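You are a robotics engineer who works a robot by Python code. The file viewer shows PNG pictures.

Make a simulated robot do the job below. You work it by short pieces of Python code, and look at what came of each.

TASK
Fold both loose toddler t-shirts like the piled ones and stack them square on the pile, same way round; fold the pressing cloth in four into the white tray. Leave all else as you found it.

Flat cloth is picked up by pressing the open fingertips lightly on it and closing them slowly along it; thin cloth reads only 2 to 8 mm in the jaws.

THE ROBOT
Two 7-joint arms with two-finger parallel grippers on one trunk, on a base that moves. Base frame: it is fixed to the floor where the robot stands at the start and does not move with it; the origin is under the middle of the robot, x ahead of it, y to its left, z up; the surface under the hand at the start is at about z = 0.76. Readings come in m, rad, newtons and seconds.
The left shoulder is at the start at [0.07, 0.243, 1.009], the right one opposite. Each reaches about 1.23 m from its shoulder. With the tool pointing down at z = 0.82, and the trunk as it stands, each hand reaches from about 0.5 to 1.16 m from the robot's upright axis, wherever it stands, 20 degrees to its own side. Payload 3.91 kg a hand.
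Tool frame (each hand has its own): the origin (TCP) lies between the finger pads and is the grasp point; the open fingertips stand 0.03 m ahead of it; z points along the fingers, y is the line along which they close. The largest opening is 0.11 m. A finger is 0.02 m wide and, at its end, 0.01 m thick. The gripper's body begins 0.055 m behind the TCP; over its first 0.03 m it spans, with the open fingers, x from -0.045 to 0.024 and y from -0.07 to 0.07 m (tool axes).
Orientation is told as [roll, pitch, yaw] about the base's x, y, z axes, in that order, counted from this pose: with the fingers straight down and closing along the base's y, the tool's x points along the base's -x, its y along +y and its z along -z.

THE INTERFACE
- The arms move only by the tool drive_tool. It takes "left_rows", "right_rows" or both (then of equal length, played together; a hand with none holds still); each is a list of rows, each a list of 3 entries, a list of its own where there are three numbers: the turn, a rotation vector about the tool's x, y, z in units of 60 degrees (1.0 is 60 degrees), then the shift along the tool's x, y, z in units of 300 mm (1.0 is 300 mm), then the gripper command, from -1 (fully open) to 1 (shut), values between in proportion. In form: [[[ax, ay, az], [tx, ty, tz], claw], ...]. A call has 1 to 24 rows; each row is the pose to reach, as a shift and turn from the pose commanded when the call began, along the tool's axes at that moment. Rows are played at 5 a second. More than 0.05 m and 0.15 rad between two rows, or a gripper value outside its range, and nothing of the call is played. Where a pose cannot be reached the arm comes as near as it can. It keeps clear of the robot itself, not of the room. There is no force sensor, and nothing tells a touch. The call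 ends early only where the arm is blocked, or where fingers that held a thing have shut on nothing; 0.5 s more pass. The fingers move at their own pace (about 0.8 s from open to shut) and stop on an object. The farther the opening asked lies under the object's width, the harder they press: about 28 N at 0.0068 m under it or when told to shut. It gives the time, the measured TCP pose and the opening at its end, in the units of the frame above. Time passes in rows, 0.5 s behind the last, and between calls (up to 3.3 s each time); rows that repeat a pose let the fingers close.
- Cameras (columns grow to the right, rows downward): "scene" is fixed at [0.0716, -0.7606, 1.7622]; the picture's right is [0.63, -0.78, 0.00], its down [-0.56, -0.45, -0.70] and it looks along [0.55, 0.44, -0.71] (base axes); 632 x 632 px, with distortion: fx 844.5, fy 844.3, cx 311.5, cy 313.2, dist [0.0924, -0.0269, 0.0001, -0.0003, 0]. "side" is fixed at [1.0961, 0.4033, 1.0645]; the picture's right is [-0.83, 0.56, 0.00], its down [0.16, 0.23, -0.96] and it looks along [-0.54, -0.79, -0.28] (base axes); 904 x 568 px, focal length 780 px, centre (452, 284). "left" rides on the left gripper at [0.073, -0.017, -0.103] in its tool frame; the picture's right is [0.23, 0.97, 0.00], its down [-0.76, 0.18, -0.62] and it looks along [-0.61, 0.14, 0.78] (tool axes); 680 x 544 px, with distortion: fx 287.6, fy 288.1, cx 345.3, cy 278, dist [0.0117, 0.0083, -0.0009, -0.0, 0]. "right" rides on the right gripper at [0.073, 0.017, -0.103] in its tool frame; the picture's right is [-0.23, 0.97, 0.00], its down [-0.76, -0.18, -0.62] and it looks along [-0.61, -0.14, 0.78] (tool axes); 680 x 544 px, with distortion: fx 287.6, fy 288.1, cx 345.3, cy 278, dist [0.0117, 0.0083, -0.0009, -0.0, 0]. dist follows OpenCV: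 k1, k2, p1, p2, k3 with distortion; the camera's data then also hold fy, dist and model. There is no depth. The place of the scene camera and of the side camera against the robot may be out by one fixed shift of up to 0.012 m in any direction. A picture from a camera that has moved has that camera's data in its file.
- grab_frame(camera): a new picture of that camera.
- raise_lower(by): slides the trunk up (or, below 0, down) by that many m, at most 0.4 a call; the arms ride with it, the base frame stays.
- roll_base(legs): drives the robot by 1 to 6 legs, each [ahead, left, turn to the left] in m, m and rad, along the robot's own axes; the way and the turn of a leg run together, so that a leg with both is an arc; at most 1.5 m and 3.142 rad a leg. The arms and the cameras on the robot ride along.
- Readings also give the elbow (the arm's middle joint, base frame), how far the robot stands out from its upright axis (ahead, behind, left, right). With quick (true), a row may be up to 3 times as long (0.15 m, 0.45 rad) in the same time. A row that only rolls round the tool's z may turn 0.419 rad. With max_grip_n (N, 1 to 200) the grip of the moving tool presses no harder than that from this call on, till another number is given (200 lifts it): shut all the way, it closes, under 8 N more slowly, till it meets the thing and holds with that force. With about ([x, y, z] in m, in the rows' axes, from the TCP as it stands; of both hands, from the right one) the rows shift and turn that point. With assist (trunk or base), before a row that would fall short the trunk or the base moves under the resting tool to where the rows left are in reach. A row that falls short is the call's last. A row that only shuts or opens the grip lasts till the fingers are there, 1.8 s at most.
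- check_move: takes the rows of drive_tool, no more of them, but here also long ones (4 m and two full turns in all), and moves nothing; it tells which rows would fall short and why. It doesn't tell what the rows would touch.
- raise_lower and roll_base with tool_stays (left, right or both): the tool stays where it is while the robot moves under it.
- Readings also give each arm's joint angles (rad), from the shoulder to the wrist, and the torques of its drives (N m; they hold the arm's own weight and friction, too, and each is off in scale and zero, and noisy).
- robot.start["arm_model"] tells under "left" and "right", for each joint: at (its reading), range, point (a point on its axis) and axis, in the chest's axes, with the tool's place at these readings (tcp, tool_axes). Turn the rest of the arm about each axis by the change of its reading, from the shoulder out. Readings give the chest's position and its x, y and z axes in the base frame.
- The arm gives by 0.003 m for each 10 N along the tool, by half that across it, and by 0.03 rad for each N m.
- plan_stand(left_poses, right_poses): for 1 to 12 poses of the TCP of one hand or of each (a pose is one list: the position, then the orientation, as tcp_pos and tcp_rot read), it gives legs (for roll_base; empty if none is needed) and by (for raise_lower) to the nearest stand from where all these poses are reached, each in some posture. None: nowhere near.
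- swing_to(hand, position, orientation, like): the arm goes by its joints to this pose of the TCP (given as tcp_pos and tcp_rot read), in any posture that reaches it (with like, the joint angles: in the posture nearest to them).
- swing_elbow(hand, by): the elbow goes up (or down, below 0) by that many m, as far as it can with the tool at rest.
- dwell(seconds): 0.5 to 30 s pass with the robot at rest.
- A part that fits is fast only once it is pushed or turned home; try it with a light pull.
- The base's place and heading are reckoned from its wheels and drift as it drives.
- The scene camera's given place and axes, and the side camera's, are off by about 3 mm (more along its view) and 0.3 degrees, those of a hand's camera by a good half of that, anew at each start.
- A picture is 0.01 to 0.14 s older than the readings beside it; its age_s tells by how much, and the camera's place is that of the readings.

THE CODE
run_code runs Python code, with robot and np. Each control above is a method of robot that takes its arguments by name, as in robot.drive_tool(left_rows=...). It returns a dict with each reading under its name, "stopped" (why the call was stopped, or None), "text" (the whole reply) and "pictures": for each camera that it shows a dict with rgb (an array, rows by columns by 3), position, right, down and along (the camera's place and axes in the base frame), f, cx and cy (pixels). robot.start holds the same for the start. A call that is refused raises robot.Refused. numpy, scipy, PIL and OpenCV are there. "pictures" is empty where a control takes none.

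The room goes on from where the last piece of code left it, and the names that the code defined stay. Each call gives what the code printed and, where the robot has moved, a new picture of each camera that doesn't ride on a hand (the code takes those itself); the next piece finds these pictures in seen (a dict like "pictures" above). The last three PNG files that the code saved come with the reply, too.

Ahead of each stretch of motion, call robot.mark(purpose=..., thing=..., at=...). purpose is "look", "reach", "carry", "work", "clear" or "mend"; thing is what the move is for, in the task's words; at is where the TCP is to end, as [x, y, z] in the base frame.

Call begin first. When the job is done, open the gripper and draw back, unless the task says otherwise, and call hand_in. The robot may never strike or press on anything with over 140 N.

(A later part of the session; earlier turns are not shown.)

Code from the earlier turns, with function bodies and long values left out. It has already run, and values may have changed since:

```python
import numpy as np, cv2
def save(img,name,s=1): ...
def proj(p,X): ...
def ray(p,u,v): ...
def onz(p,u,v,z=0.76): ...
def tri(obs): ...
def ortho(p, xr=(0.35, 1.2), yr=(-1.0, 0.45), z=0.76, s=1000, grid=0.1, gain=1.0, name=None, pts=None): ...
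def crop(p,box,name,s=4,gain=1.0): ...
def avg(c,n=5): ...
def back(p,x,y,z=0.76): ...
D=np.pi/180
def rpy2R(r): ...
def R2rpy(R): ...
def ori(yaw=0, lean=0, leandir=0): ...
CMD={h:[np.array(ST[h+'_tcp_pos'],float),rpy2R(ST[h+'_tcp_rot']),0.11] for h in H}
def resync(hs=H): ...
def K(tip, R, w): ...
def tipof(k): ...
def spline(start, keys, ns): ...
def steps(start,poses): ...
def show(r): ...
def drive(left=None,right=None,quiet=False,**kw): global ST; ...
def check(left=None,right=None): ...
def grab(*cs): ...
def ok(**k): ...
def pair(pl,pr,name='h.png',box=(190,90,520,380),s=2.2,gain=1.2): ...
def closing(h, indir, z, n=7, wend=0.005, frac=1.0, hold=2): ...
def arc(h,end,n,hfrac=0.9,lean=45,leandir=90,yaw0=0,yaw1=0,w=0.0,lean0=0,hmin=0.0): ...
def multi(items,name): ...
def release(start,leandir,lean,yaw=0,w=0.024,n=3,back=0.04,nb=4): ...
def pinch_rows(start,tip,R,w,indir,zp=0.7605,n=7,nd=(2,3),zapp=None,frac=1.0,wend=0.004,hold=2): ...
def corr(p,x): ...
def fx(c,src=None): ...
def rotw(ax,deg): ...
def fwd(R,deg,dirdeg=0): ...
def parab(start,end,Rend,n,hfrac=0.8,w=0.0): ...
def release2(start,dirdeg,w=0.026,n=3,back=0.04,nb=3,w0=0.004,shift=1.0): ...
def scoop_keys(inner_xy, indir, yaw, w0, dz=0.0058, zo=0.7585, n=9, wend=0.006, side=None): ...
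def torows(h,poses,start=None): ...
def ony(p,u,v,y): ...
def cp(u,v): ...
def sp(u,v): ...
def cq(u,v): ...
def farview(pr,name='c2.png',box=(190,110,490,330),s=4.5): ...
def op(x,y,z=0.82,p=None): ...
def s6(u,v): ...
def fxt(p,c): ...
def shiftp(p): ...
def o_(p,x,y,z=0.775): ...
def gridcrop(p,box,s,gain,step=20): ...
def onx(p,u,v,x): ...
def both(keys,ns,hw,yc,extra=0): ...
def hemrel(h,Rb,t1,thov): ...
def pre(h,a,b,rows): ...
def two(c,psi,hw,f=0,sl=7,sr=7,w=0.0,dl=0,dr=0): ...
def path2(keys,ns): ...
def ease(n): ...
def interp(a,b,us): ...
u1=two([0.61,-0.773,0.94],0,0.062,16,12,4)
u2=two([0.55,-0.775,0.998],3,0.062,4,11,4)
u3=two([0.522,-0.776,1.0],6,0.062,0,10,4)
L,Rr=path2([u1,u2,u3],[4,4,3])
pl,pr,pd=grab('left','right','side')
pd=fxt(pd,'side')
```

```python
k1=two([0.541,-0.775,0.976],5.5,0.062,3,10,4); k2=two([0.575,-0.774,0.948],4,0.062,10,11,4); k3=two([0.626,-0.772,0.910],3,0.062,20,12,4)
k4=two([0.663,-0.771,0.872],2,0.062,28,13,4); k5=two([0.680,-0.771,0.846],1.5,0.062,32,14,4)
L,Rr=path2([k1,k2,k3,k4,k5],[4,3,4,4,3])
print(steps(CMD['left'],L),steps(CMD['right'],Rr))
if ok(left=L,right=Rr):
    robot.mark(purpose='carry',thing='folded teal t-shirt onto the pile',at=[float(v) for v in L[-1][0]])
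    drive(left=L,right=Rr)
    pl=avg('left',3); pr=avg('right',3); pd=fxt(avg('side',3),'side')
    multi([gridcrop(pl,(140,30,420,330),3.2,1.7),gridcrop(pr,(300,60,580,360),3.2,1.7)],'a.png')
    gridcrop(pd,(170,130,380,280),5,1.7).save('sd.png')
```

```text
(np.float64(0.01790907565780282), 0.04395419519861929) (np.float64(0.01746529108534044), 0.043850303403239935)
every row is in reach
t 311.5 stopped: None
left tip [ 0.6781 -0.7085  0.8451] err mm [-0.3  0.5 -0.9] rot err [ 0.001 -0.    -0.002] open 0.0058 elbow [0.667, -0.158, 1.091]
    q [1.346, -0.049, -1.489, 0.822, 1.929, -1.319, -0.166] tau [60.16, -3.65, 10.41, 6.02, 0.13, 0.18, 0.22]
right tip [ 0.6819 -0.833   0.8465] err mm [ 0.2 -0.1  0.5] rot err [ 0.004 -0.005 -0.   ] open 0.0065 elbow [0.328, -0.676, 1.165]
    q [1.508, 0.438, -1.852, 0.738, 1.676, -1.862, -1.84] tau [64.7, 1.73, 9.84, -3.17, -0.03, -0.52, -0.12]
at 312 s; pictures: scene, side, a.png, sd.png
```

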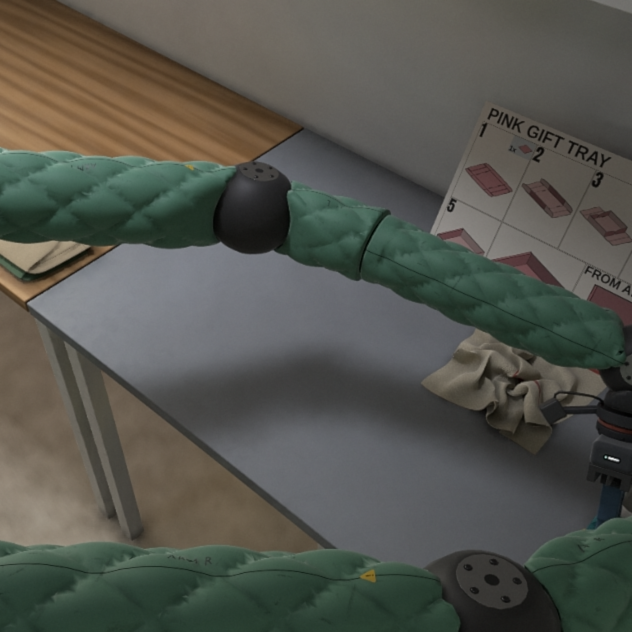

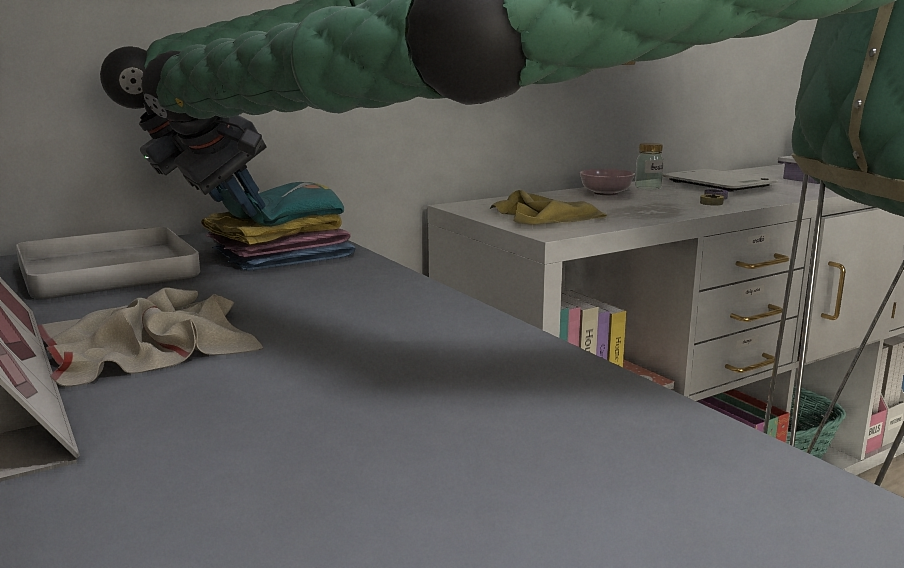

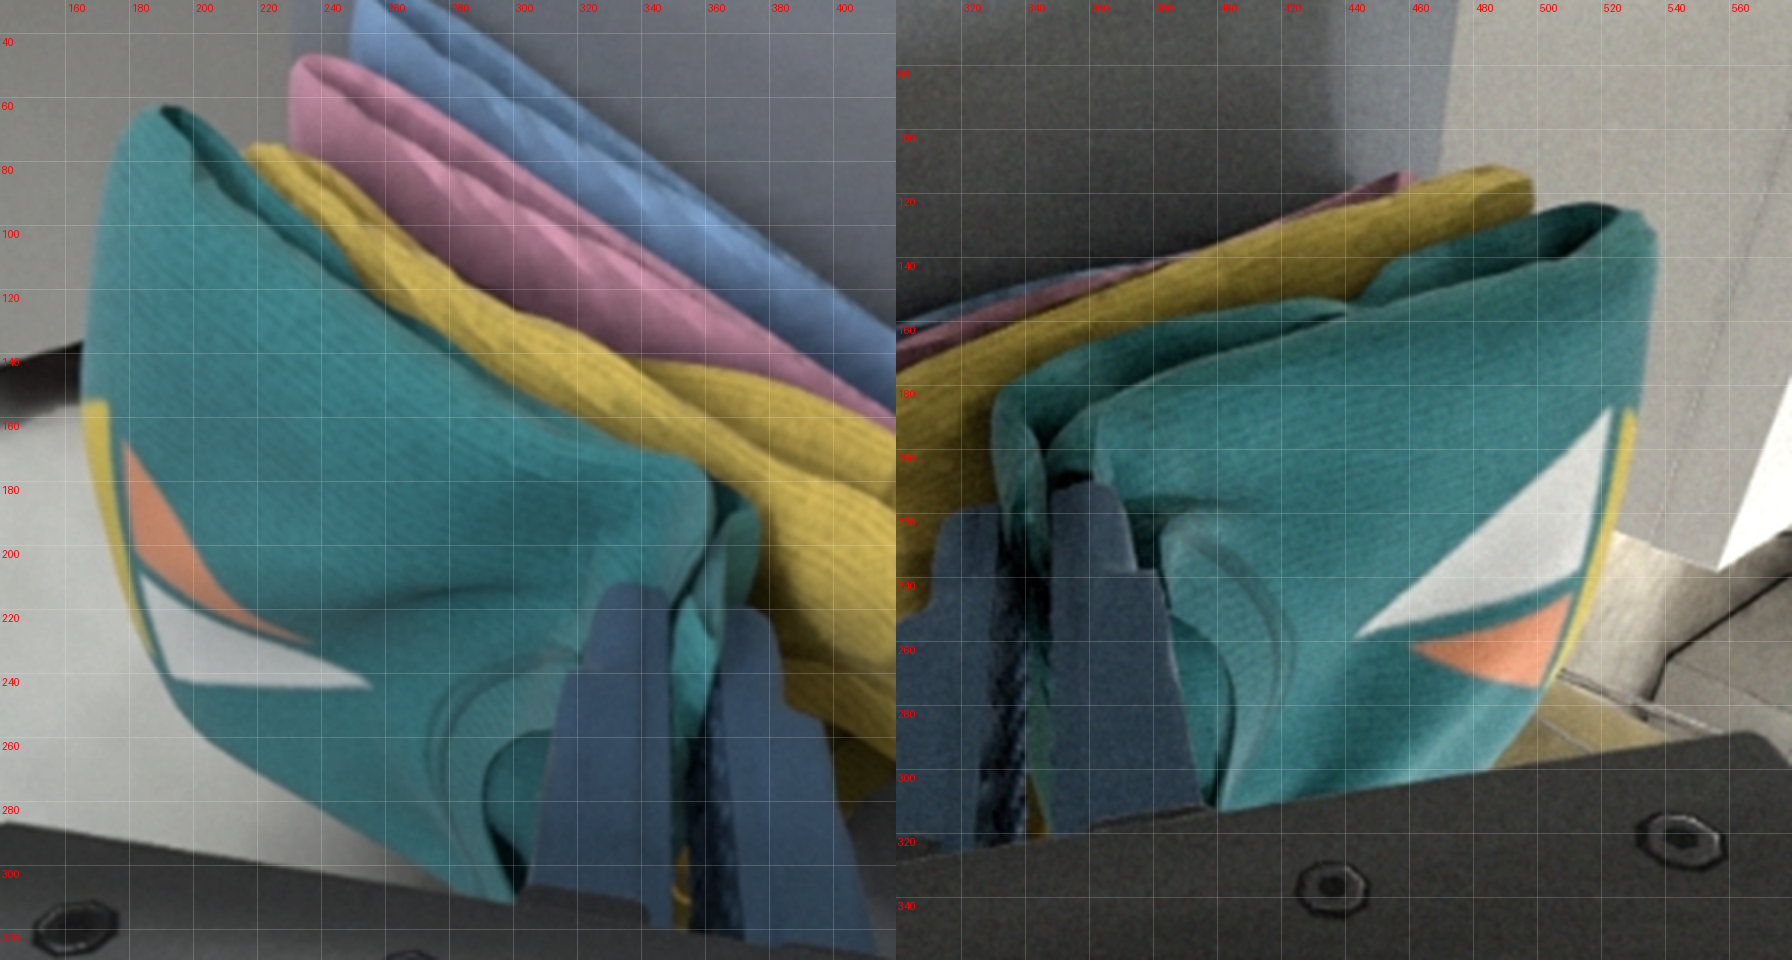

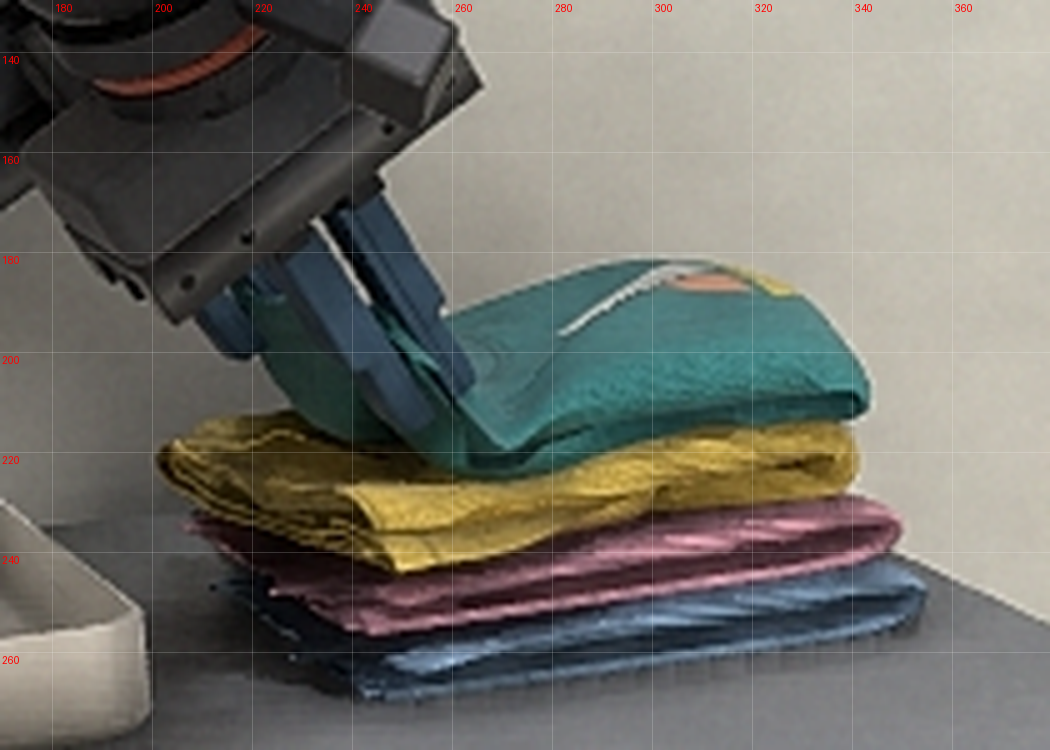

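```python
print('fold L',tri([(pl,187,63),(pd,343,210)]),'fold R',[onz(pr,533,127,z).round(4) for z in (0.845,0.85,0.855)])
def rel(h):
    a=release2(CMD[h],0,w=0.024,n=3,back=0.0,nb=1,w0=0.006,shift=0.2)[:-1]
    t=tipof(a[-1]); R=a[-1][1]
    return a+spline(a[-1],[K(t-R[:,2]*0.03+[0.006,0,-0.002],R,0.024),K(t-R[:,2]*0.065+[0.006,0,0],fwd(R,-10),0.024)],[3,3])
L=rel('left'); Rr=rel('right')
if ok(left=L,right=Rr):
    robot.mark(purpose='clear',thing='teal t-shirt on the pile',at=[float(v) for v in L[-1][0]])
    drive(left=L,right=Rr)
    pl=avg('left',3); pr=avg('right',3); pd=fxt(avg('side',3),'side')
    multi([gridcrop(pl,(160,30,440,330),3.2,1.7),gridcrop(pr,(260,60,540,360),3.2,1.7)],'a.png')
    gridcrop(pd,(170,130,380,280),5,1.7).save('sd.png')
```

```text
fold L (array([ 0.55020708, -0.68475524,  0.83304856]), [0.0006652785610011539, 0.0006652785610010818]) fold R [array([ 0.5279, -0.8319,  0.845 ]), array([ 0.5367, -0.8353,  0.85  ]), array([ 0.5455, -0.8386,  0.855 ])]
every row is in reach
t 326.0 stopped: None
left tip [ 0.7156 -0.6918  0.9009] err mm [-0.4  0.5  0.5] rot err [ 0.004 -0.003 -0.003] open 0.0239 elbow [0.695, -0.135, 1.142]
    q [1.445, 0.014, -1.538, 0.935, 1.847, -1.302, -0.101] tau [59.46, -4.42, 13.5, 3.42, 0.13, 0.17, 0.13]
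right tip [ 0.7204 -0.8365  0.9025] err mm [-0.3  0.1  0.6] rot err [ 0.003 -0.005  0.003] open 0.0243 elbow [0.322, -0.682, 1.198]
    q [1.567, 0.456, -1.808, 0.764, 1.7, -1.775, -1.834] tau [64.17, -0.74, 10.77, -2.71, 0.24, -0.28, -0.12]
at 326 s; pictures: scene, side, a.png, sd.png
```

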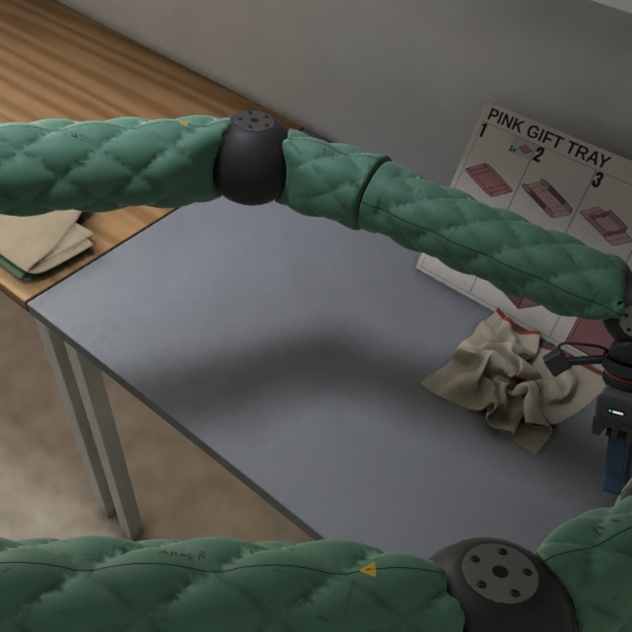

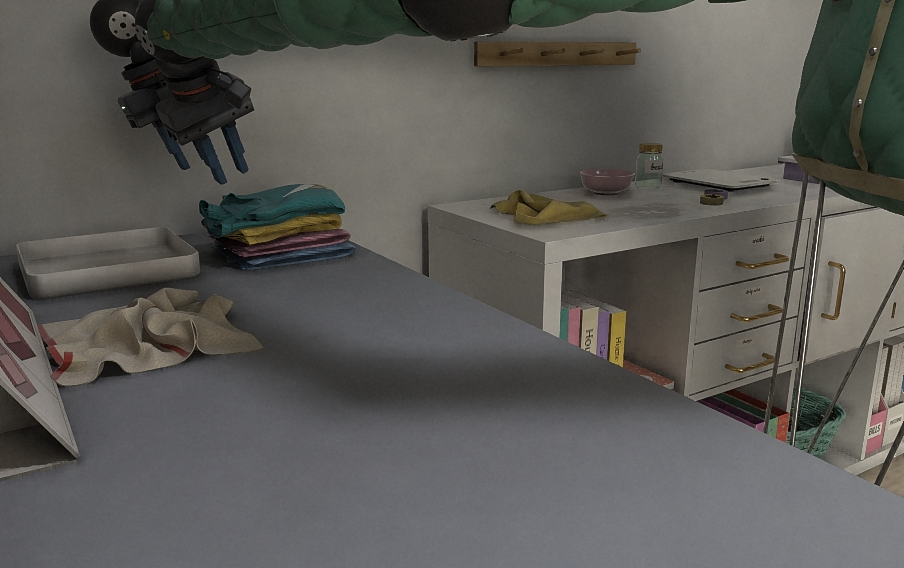

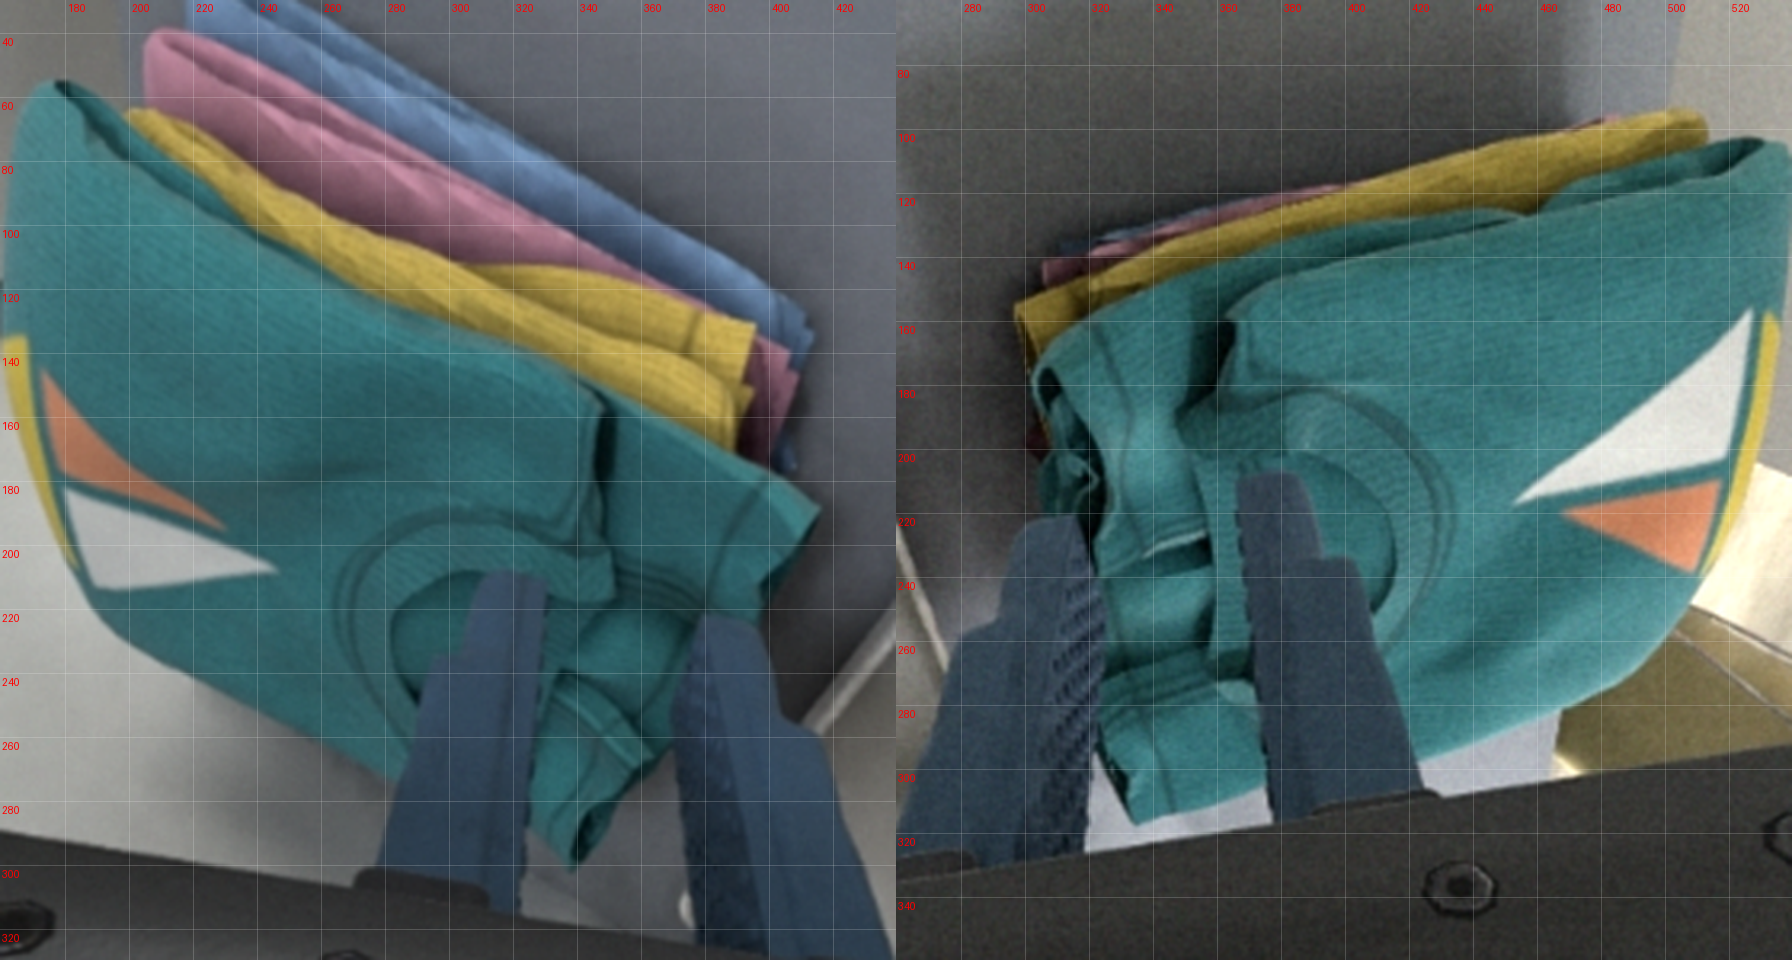

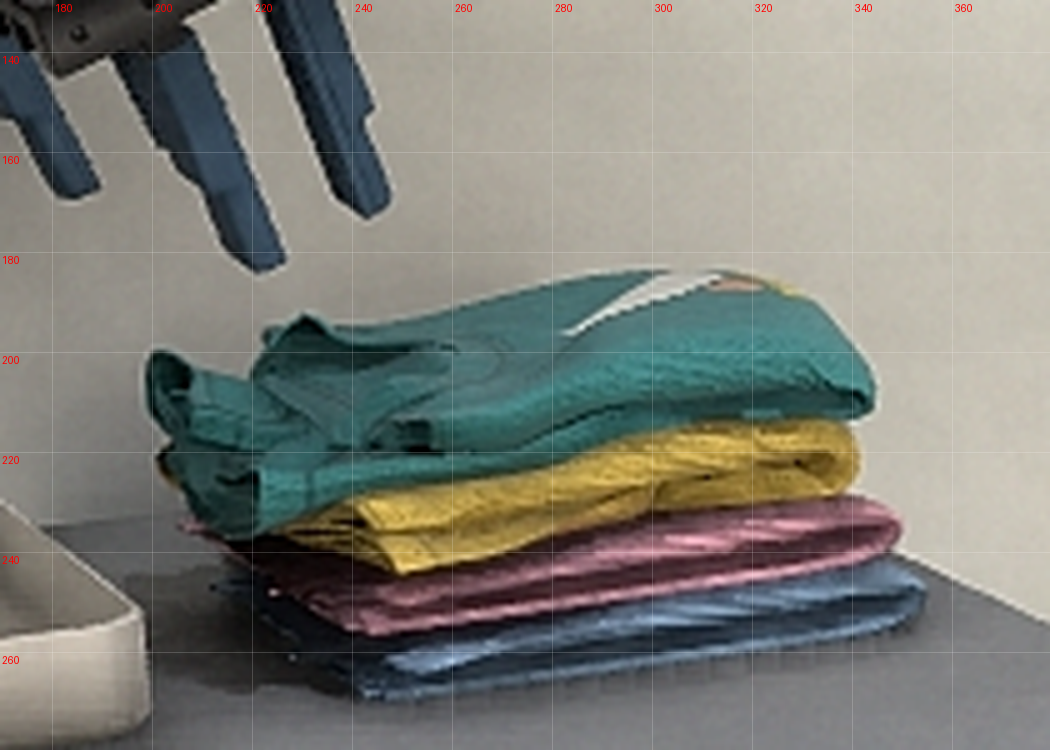

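```python
pl=avg('left',6); pr=avg('right',6)
multi([gridcrop(pl,(250,130,430,310),5,1.9,10),gridcrop(pr,(285,140,465,320),5,1.9,10)],'a.png')
multi([ortho(p,(0.50,0.78),(-0.89,-0.64),0.838,3000,0.02,g) for p,g in((pl,1.8),(pr,1.8))],'b.png')
```

```text
at 326 s; pictures: a.png, b.png
```

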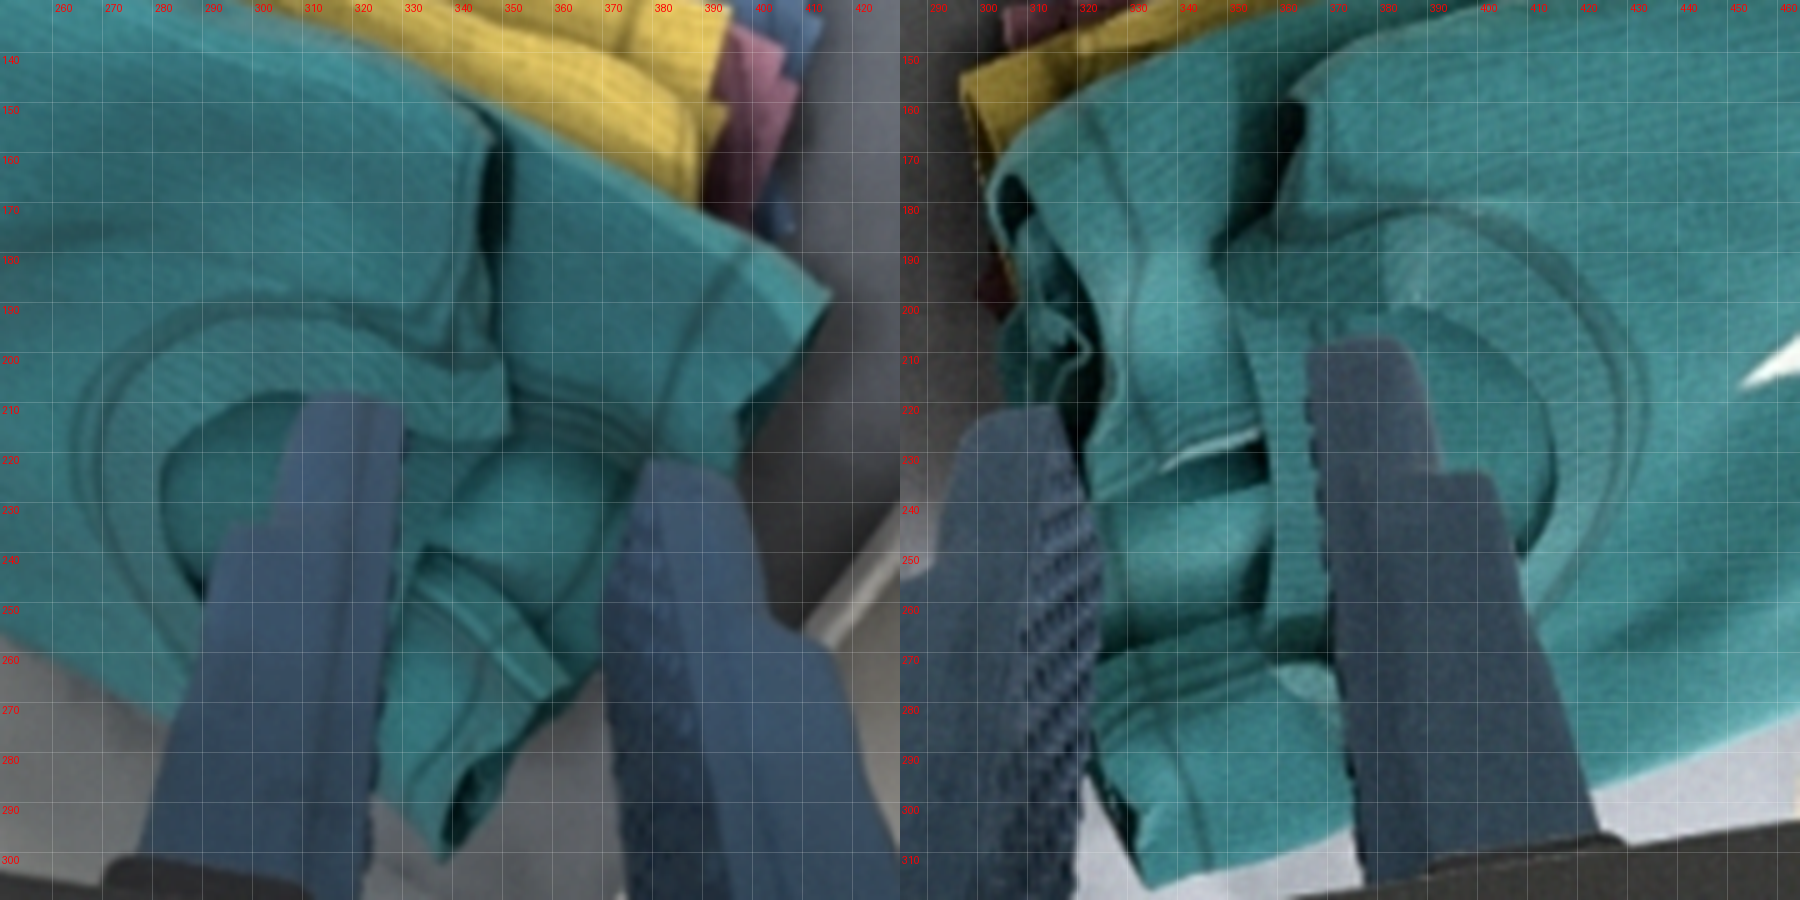

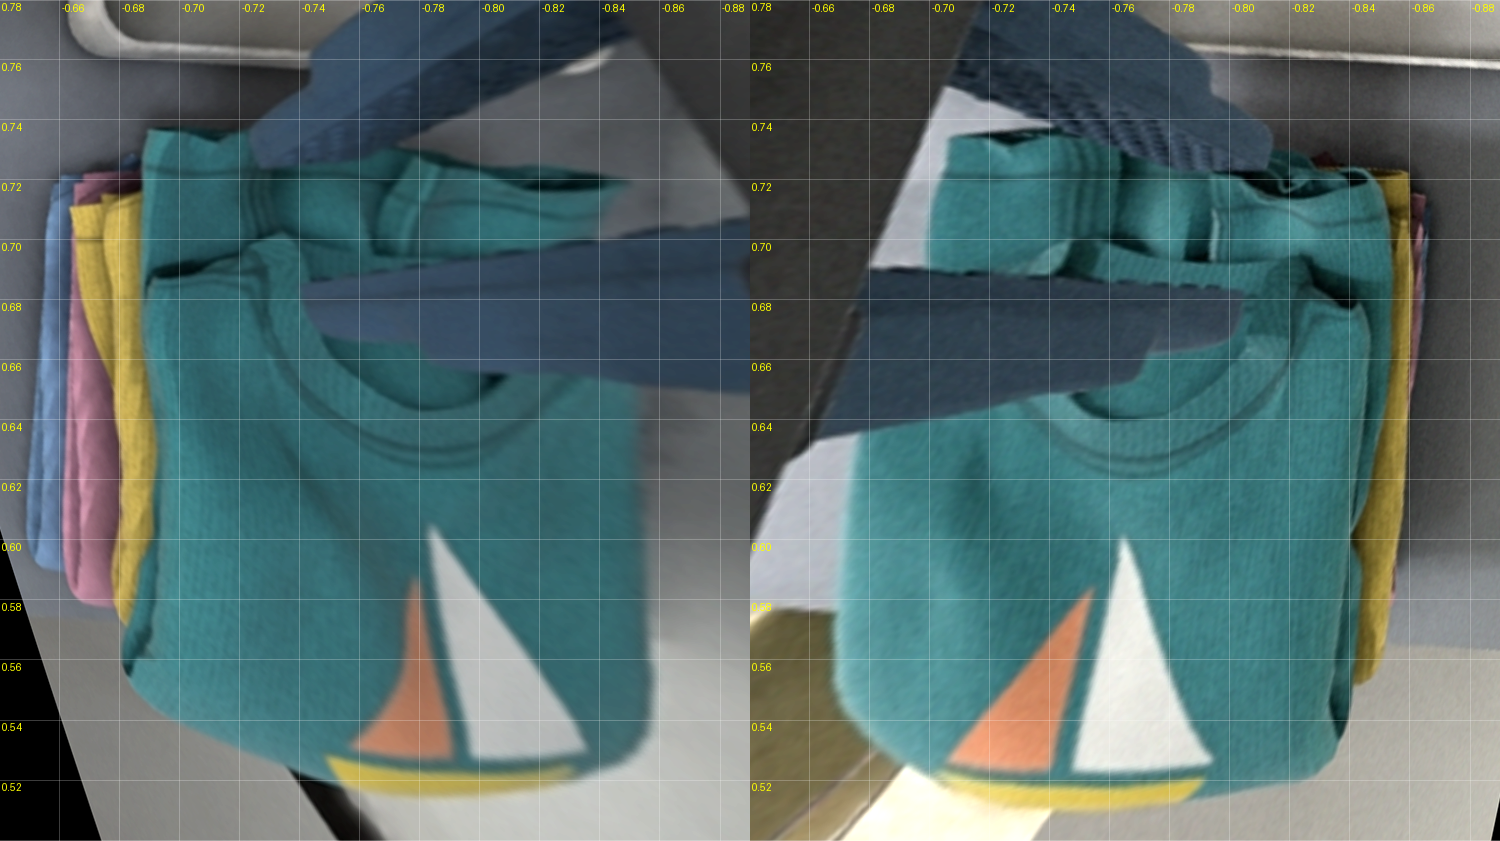

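```python
pd=fxt(avg('side',6),'side')
for nm,a,b in (('L collar tip',(351,216),(356,270)),('L collar tip2',(350,202),(358,272)),('hem L',(415,188),(334,317)),('hem R',(338,302),(303,175)),('seam',(335,239),(357,226)),('seam2',(363,265),(324,237)),('white tip',(246,208),(452,217)),('orange mid',(180,177),(517,209)),('neck low',(281,226),(415,232))):
    X,e=tri([(pl,*a),(pr,*b)]); print(nm,X.round(4),np.round(e,4),proj(pd,X).round(1))
for z in (0.83,0.84,0.85):
    print(z,'L sh corner',onz(pl,347,156,z).round(4),proj(pd,onz(pl,347,156,z)).round(1),'L sh mid',onz(pl,345,180,z).round(4),'| R collar',onz(pr,347,188,z).round(4),proj(pd,onz(pr,347,188,z)).round(1),'R sh corner',onz(pr,362,158,z).round(4),proj(pd,onz(pr,362,158,z)).round(1))
gridcrop(pd,(190,180,290,245),14,2.0,10).save('sd.png')
```

```text
L collar tip [ 0.6997 -0.743   0.828 ] [0.0005 0.0005] [237.  217.1]
L collar tip2 [ 0.6954 -0.7347  0.8227] [0.0008 0.0008] [242.  221.2]
hem L [ 0.7347 -0.6958  0.8274] [0.0014 0.0014] [224.6 225.6]
hem R [ 0.7212 -0.8465  0.8393] [0.0014 0.0014] [201.2 201. ]
seam [ 0.6893 -0.7831  0.8212] [0.002 0.002] [235.  216.5]
seam2 [ 0.7228 -0.7895  0.828 ] [0.0036 0.0036] [212.1 213.9]
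white tip [ 0.6117 -0.773   0.8486] [0.001 0.001] [283.3 195.4]
orange mid [ 0.5557 -0.7639  0.8618] [0.0018 0.0018] [317.6 184.9]
neck low [ 0.6474 -0.7729  0.8477] [0.0007 0.0007] [262.  198.1]
0.83 L sh corner [ 0.6841 -0.6956  0.83  ] [258.2 220. ] L sh mid [ 0.6875 -0.7135  0.83  ] | R collar [ 0.6919 -0.8229  0.83  ] [224.6 207.2] R sh corner [ 0.6762 -0.8401  0.83  ] [230.6 204.6]
0.84 L sh corner [ 0.6872 -0.6897  0.84  ] [257.3 214.2] L sh mid [ 0.6903 -0.7066  0.84  ] | R collar [ 0.6951 -0.8276  0.84  ] [221.1 200.8] R sh corner [ 0.6801 -0.8439  0.84  ] [226.9 198.4]
0.85 L sh corner [ 0.6902 -0.6838  0.85  ] [256.3 208.3] L sh mid [ 0.6931 -0.6997  0.85  ] | R collar [ 0.6982 -0.8323  0.85  ] [217.7 194.3] R sh corner [ 0.6841 -0.8478  0.85  ] [223.2 192.2]
at 326 s; pictures: sd.png
```

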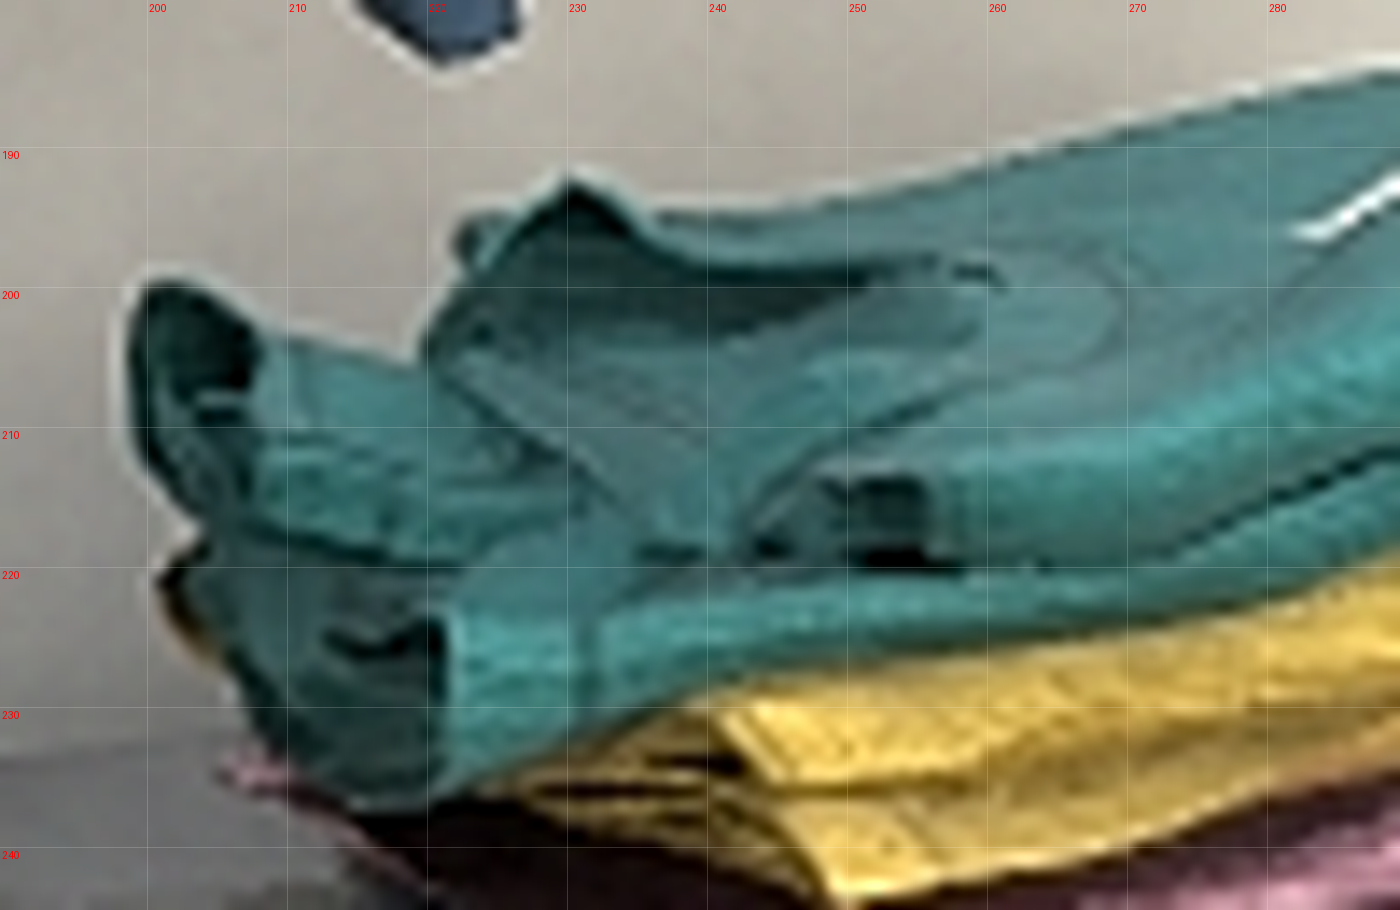

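```python
RLp=ori(-90-2,7,90); RRp=ori(90-2,5,-90)
L=pinch_rows(CMD['left'],[0.682,-0.7085],RLp,0.028,[1,0,0],zp=0.8295,n=6,nd=(4,2),zapp=0.853,hold=1)
Rr=pinch_rows(CMD['right'],[0.686,-0.834],RRp,0.030,[1,0,0],zp=0.835,n=6,nd=(4,2),zapp=0.862,hold=1)
print(len(L),steps(CMD['left'],L),steps(CMD['right'],Rr))
if ok(left=L,right=Rr):
    robot.mark(purpose='reach',thing='shoulders of the teal t-shirt',at=[float(v) for v in L[-1][0]])
    drive(left=L[:6],right=Rr[:6])
    pl=avg('left',3); pr=avg('right',3); pd=fxt(avg('side',3),'side')
    multi([gridcrop(pl,(270,130,450,330),4.5,1.9),gridcrop(pr,(260,130,440,330),4.5,1.9)],'a.png')
    gridcrop(pd,(190,170,310,250),11,2.0,10).save('sd.png')
```

```text
14 (np.float64(0.02043532262280673), 0.1039651737098387) (np.float64(0.01785204754227674), 0.09668050810401888)
every row is in reach
t 327.7 stopped: None
left tip [ 0.682  -0.7083  0.8291] err mm [ 0.   0.  -0.4] rot err [ 0.005 -0.001  0.   ] open 0.0268 elbow [0.662, -0.181, 1.157]
    q [1.485, -0.093, -1.759, 0.983, 1.583, -1.248, 0.023] tau [57.1, -2.35, 13.03, 1.54, -0.38, 0.18, 0.19]
right tip [ 0.6859 -0.8339  0.8343] err mm [ 0.   0.  -0.7] rot err [0.004 0.004 0.003] open 0.0284 elbow [0.196, -0.75, 1.171]
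    q [1.494, 0.719, -1.724, 1.147, 1.684, -1.367, -1.67] tau [57.19, 1.83, 15.25, -0.23, 0.37, -0.02, -0.01]
at 328 s; pictures: scene, side, a.png, sd.png
```

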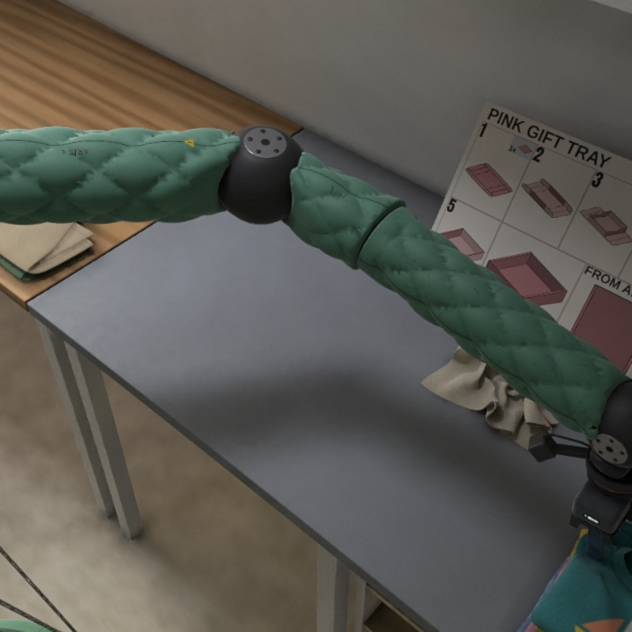

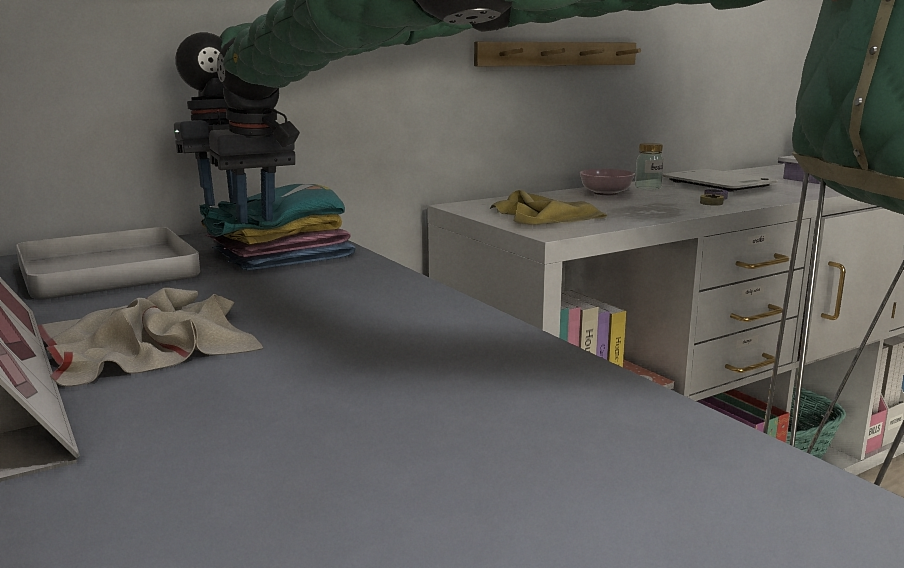

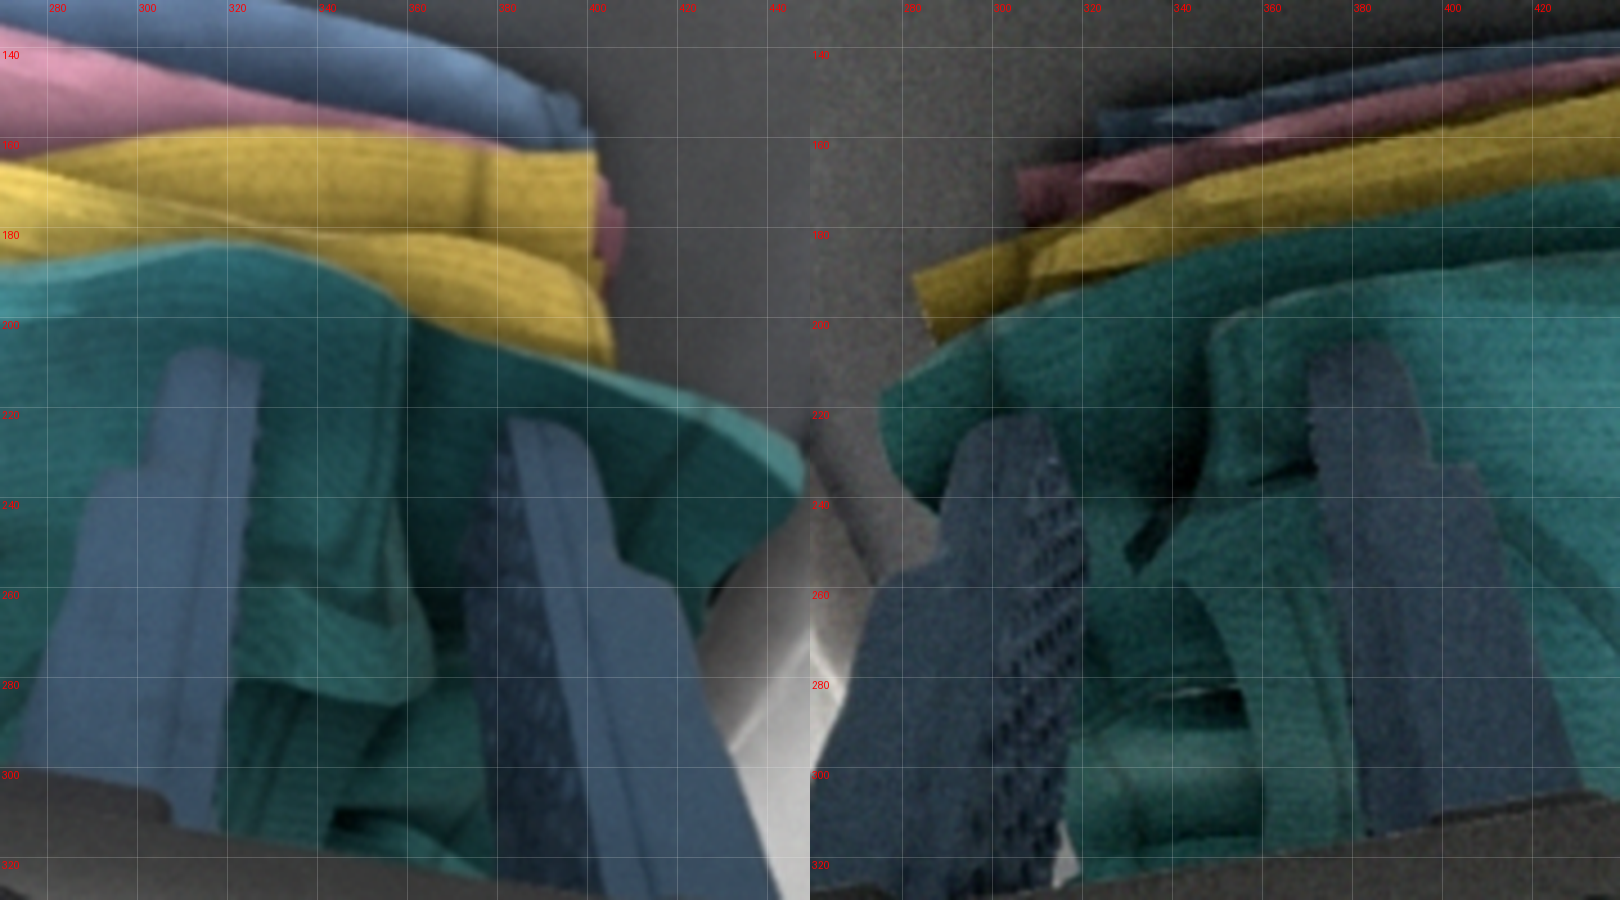

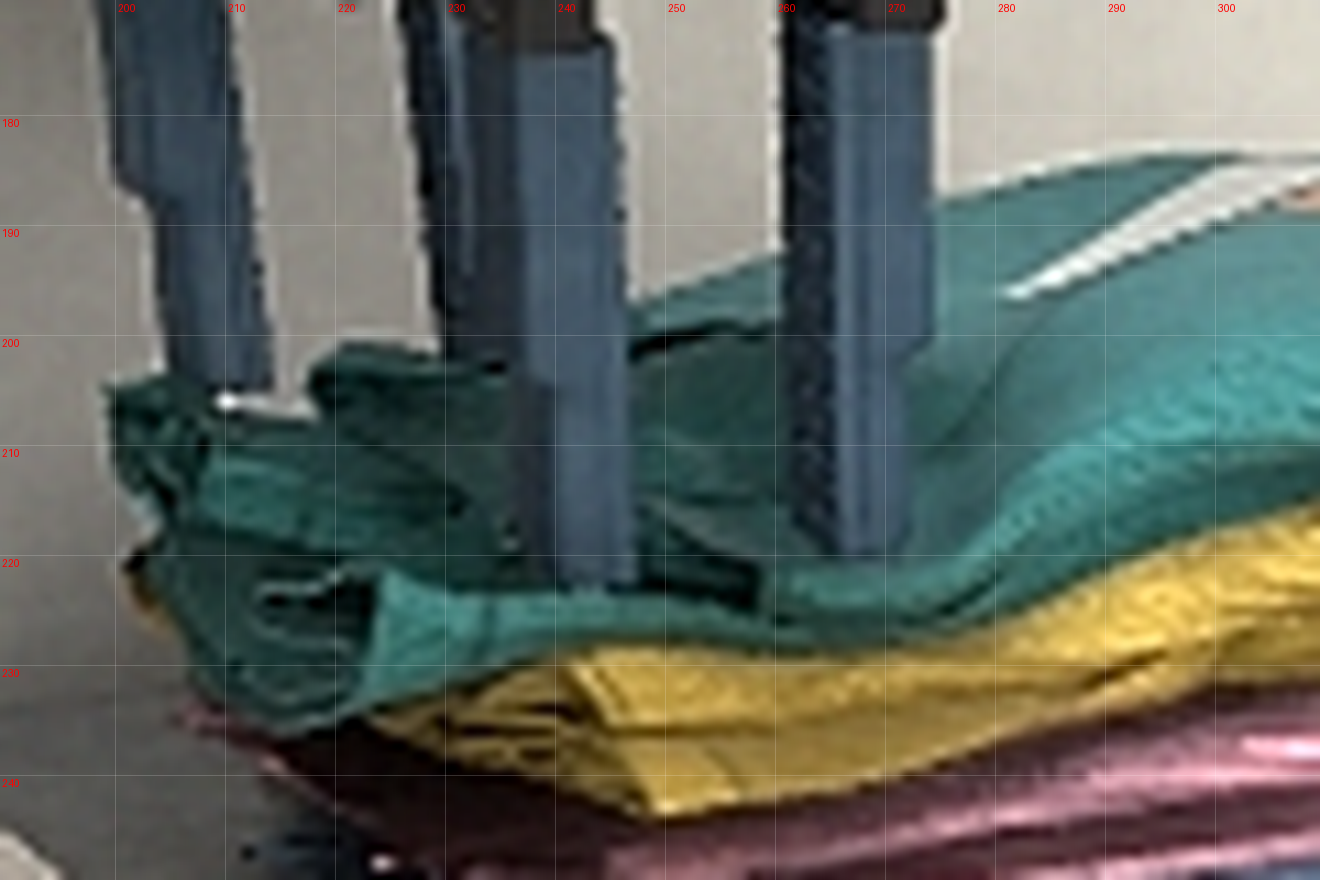

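```python
def farpinch(h,far,Rb,w0,f=9,n=6):
    R=fwd(Rb,f); u=np.array([np.cos(f*D),0,-np.sin(f*D)]); far=np.array(far,float)
    out=spline(CMD[h],[K(far-u*w0/2,R,w0)],[2])
    for i in range(1,n+2):
        wm=max(w0*(1-min(i,n)/n),0.004); wc=w0*(1-(i-1)/n); out.append(K(far-u*wm/2,R,max(wc,0)))
    out+=[out[-1]]*2
    return out+spline(out[-1],[K(tipof(out[-1])+[0.003,0,0.018],fwd(Rb,14),0)],[3])
L=farpinch('left',[0.695,-0.7085,0.8255],RLp,0.028); Rr=farpinch('right',[0.700,-0.834,0.831],RRp,0.029)
if ok(left=L,right=Rr):
    drive(left=L,right=Rr)
    pl=avg('left',3); pr=avg('right',3); pd=fxt(avg('side',3),'side')
    multi([gridcrop(pl,(270,130,450,330),4.5,1.9),gridcrop(pr,(260,130,440,330),4.5,1.9)],'a.png')
    gridcrop(pd,(180,160,360,270),7,2.0,10).save('sd.png')
```

```text
every row is in reach
t 331.9 stopped: None
left tip [ 0.6961 -0.7074  0.8438] err mm [ 0.2  0.9 -0. ] rot err [0.007 0.002 0.001] open 0.002 elbow [0.6571, -0.182, 1.132]
    q [1.429, -0.098, -1.618, 0.827, 1.74, -1.351, -0.157] tau [59.48, -4.64, 10.95, 3.87, -0.28, 0.12, 0.18]
right tip [ 0.7009 -0.8342  0.8491] err mm [-0.2 -0.5 -0.2] rot err [ 0.009 -0.002  0.001] open 0.002 elbow [0.27, -0.715, 1.174]
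    q [1.51, 0.569, -1.754, 0.925, 1.702, -1.613, -1.723] tau [61.49, 2.13, 12.91, -1.17, 0.28, -0.25, 0.0]
at 333 s; pictures: scene, side, a.png, sd.png
```

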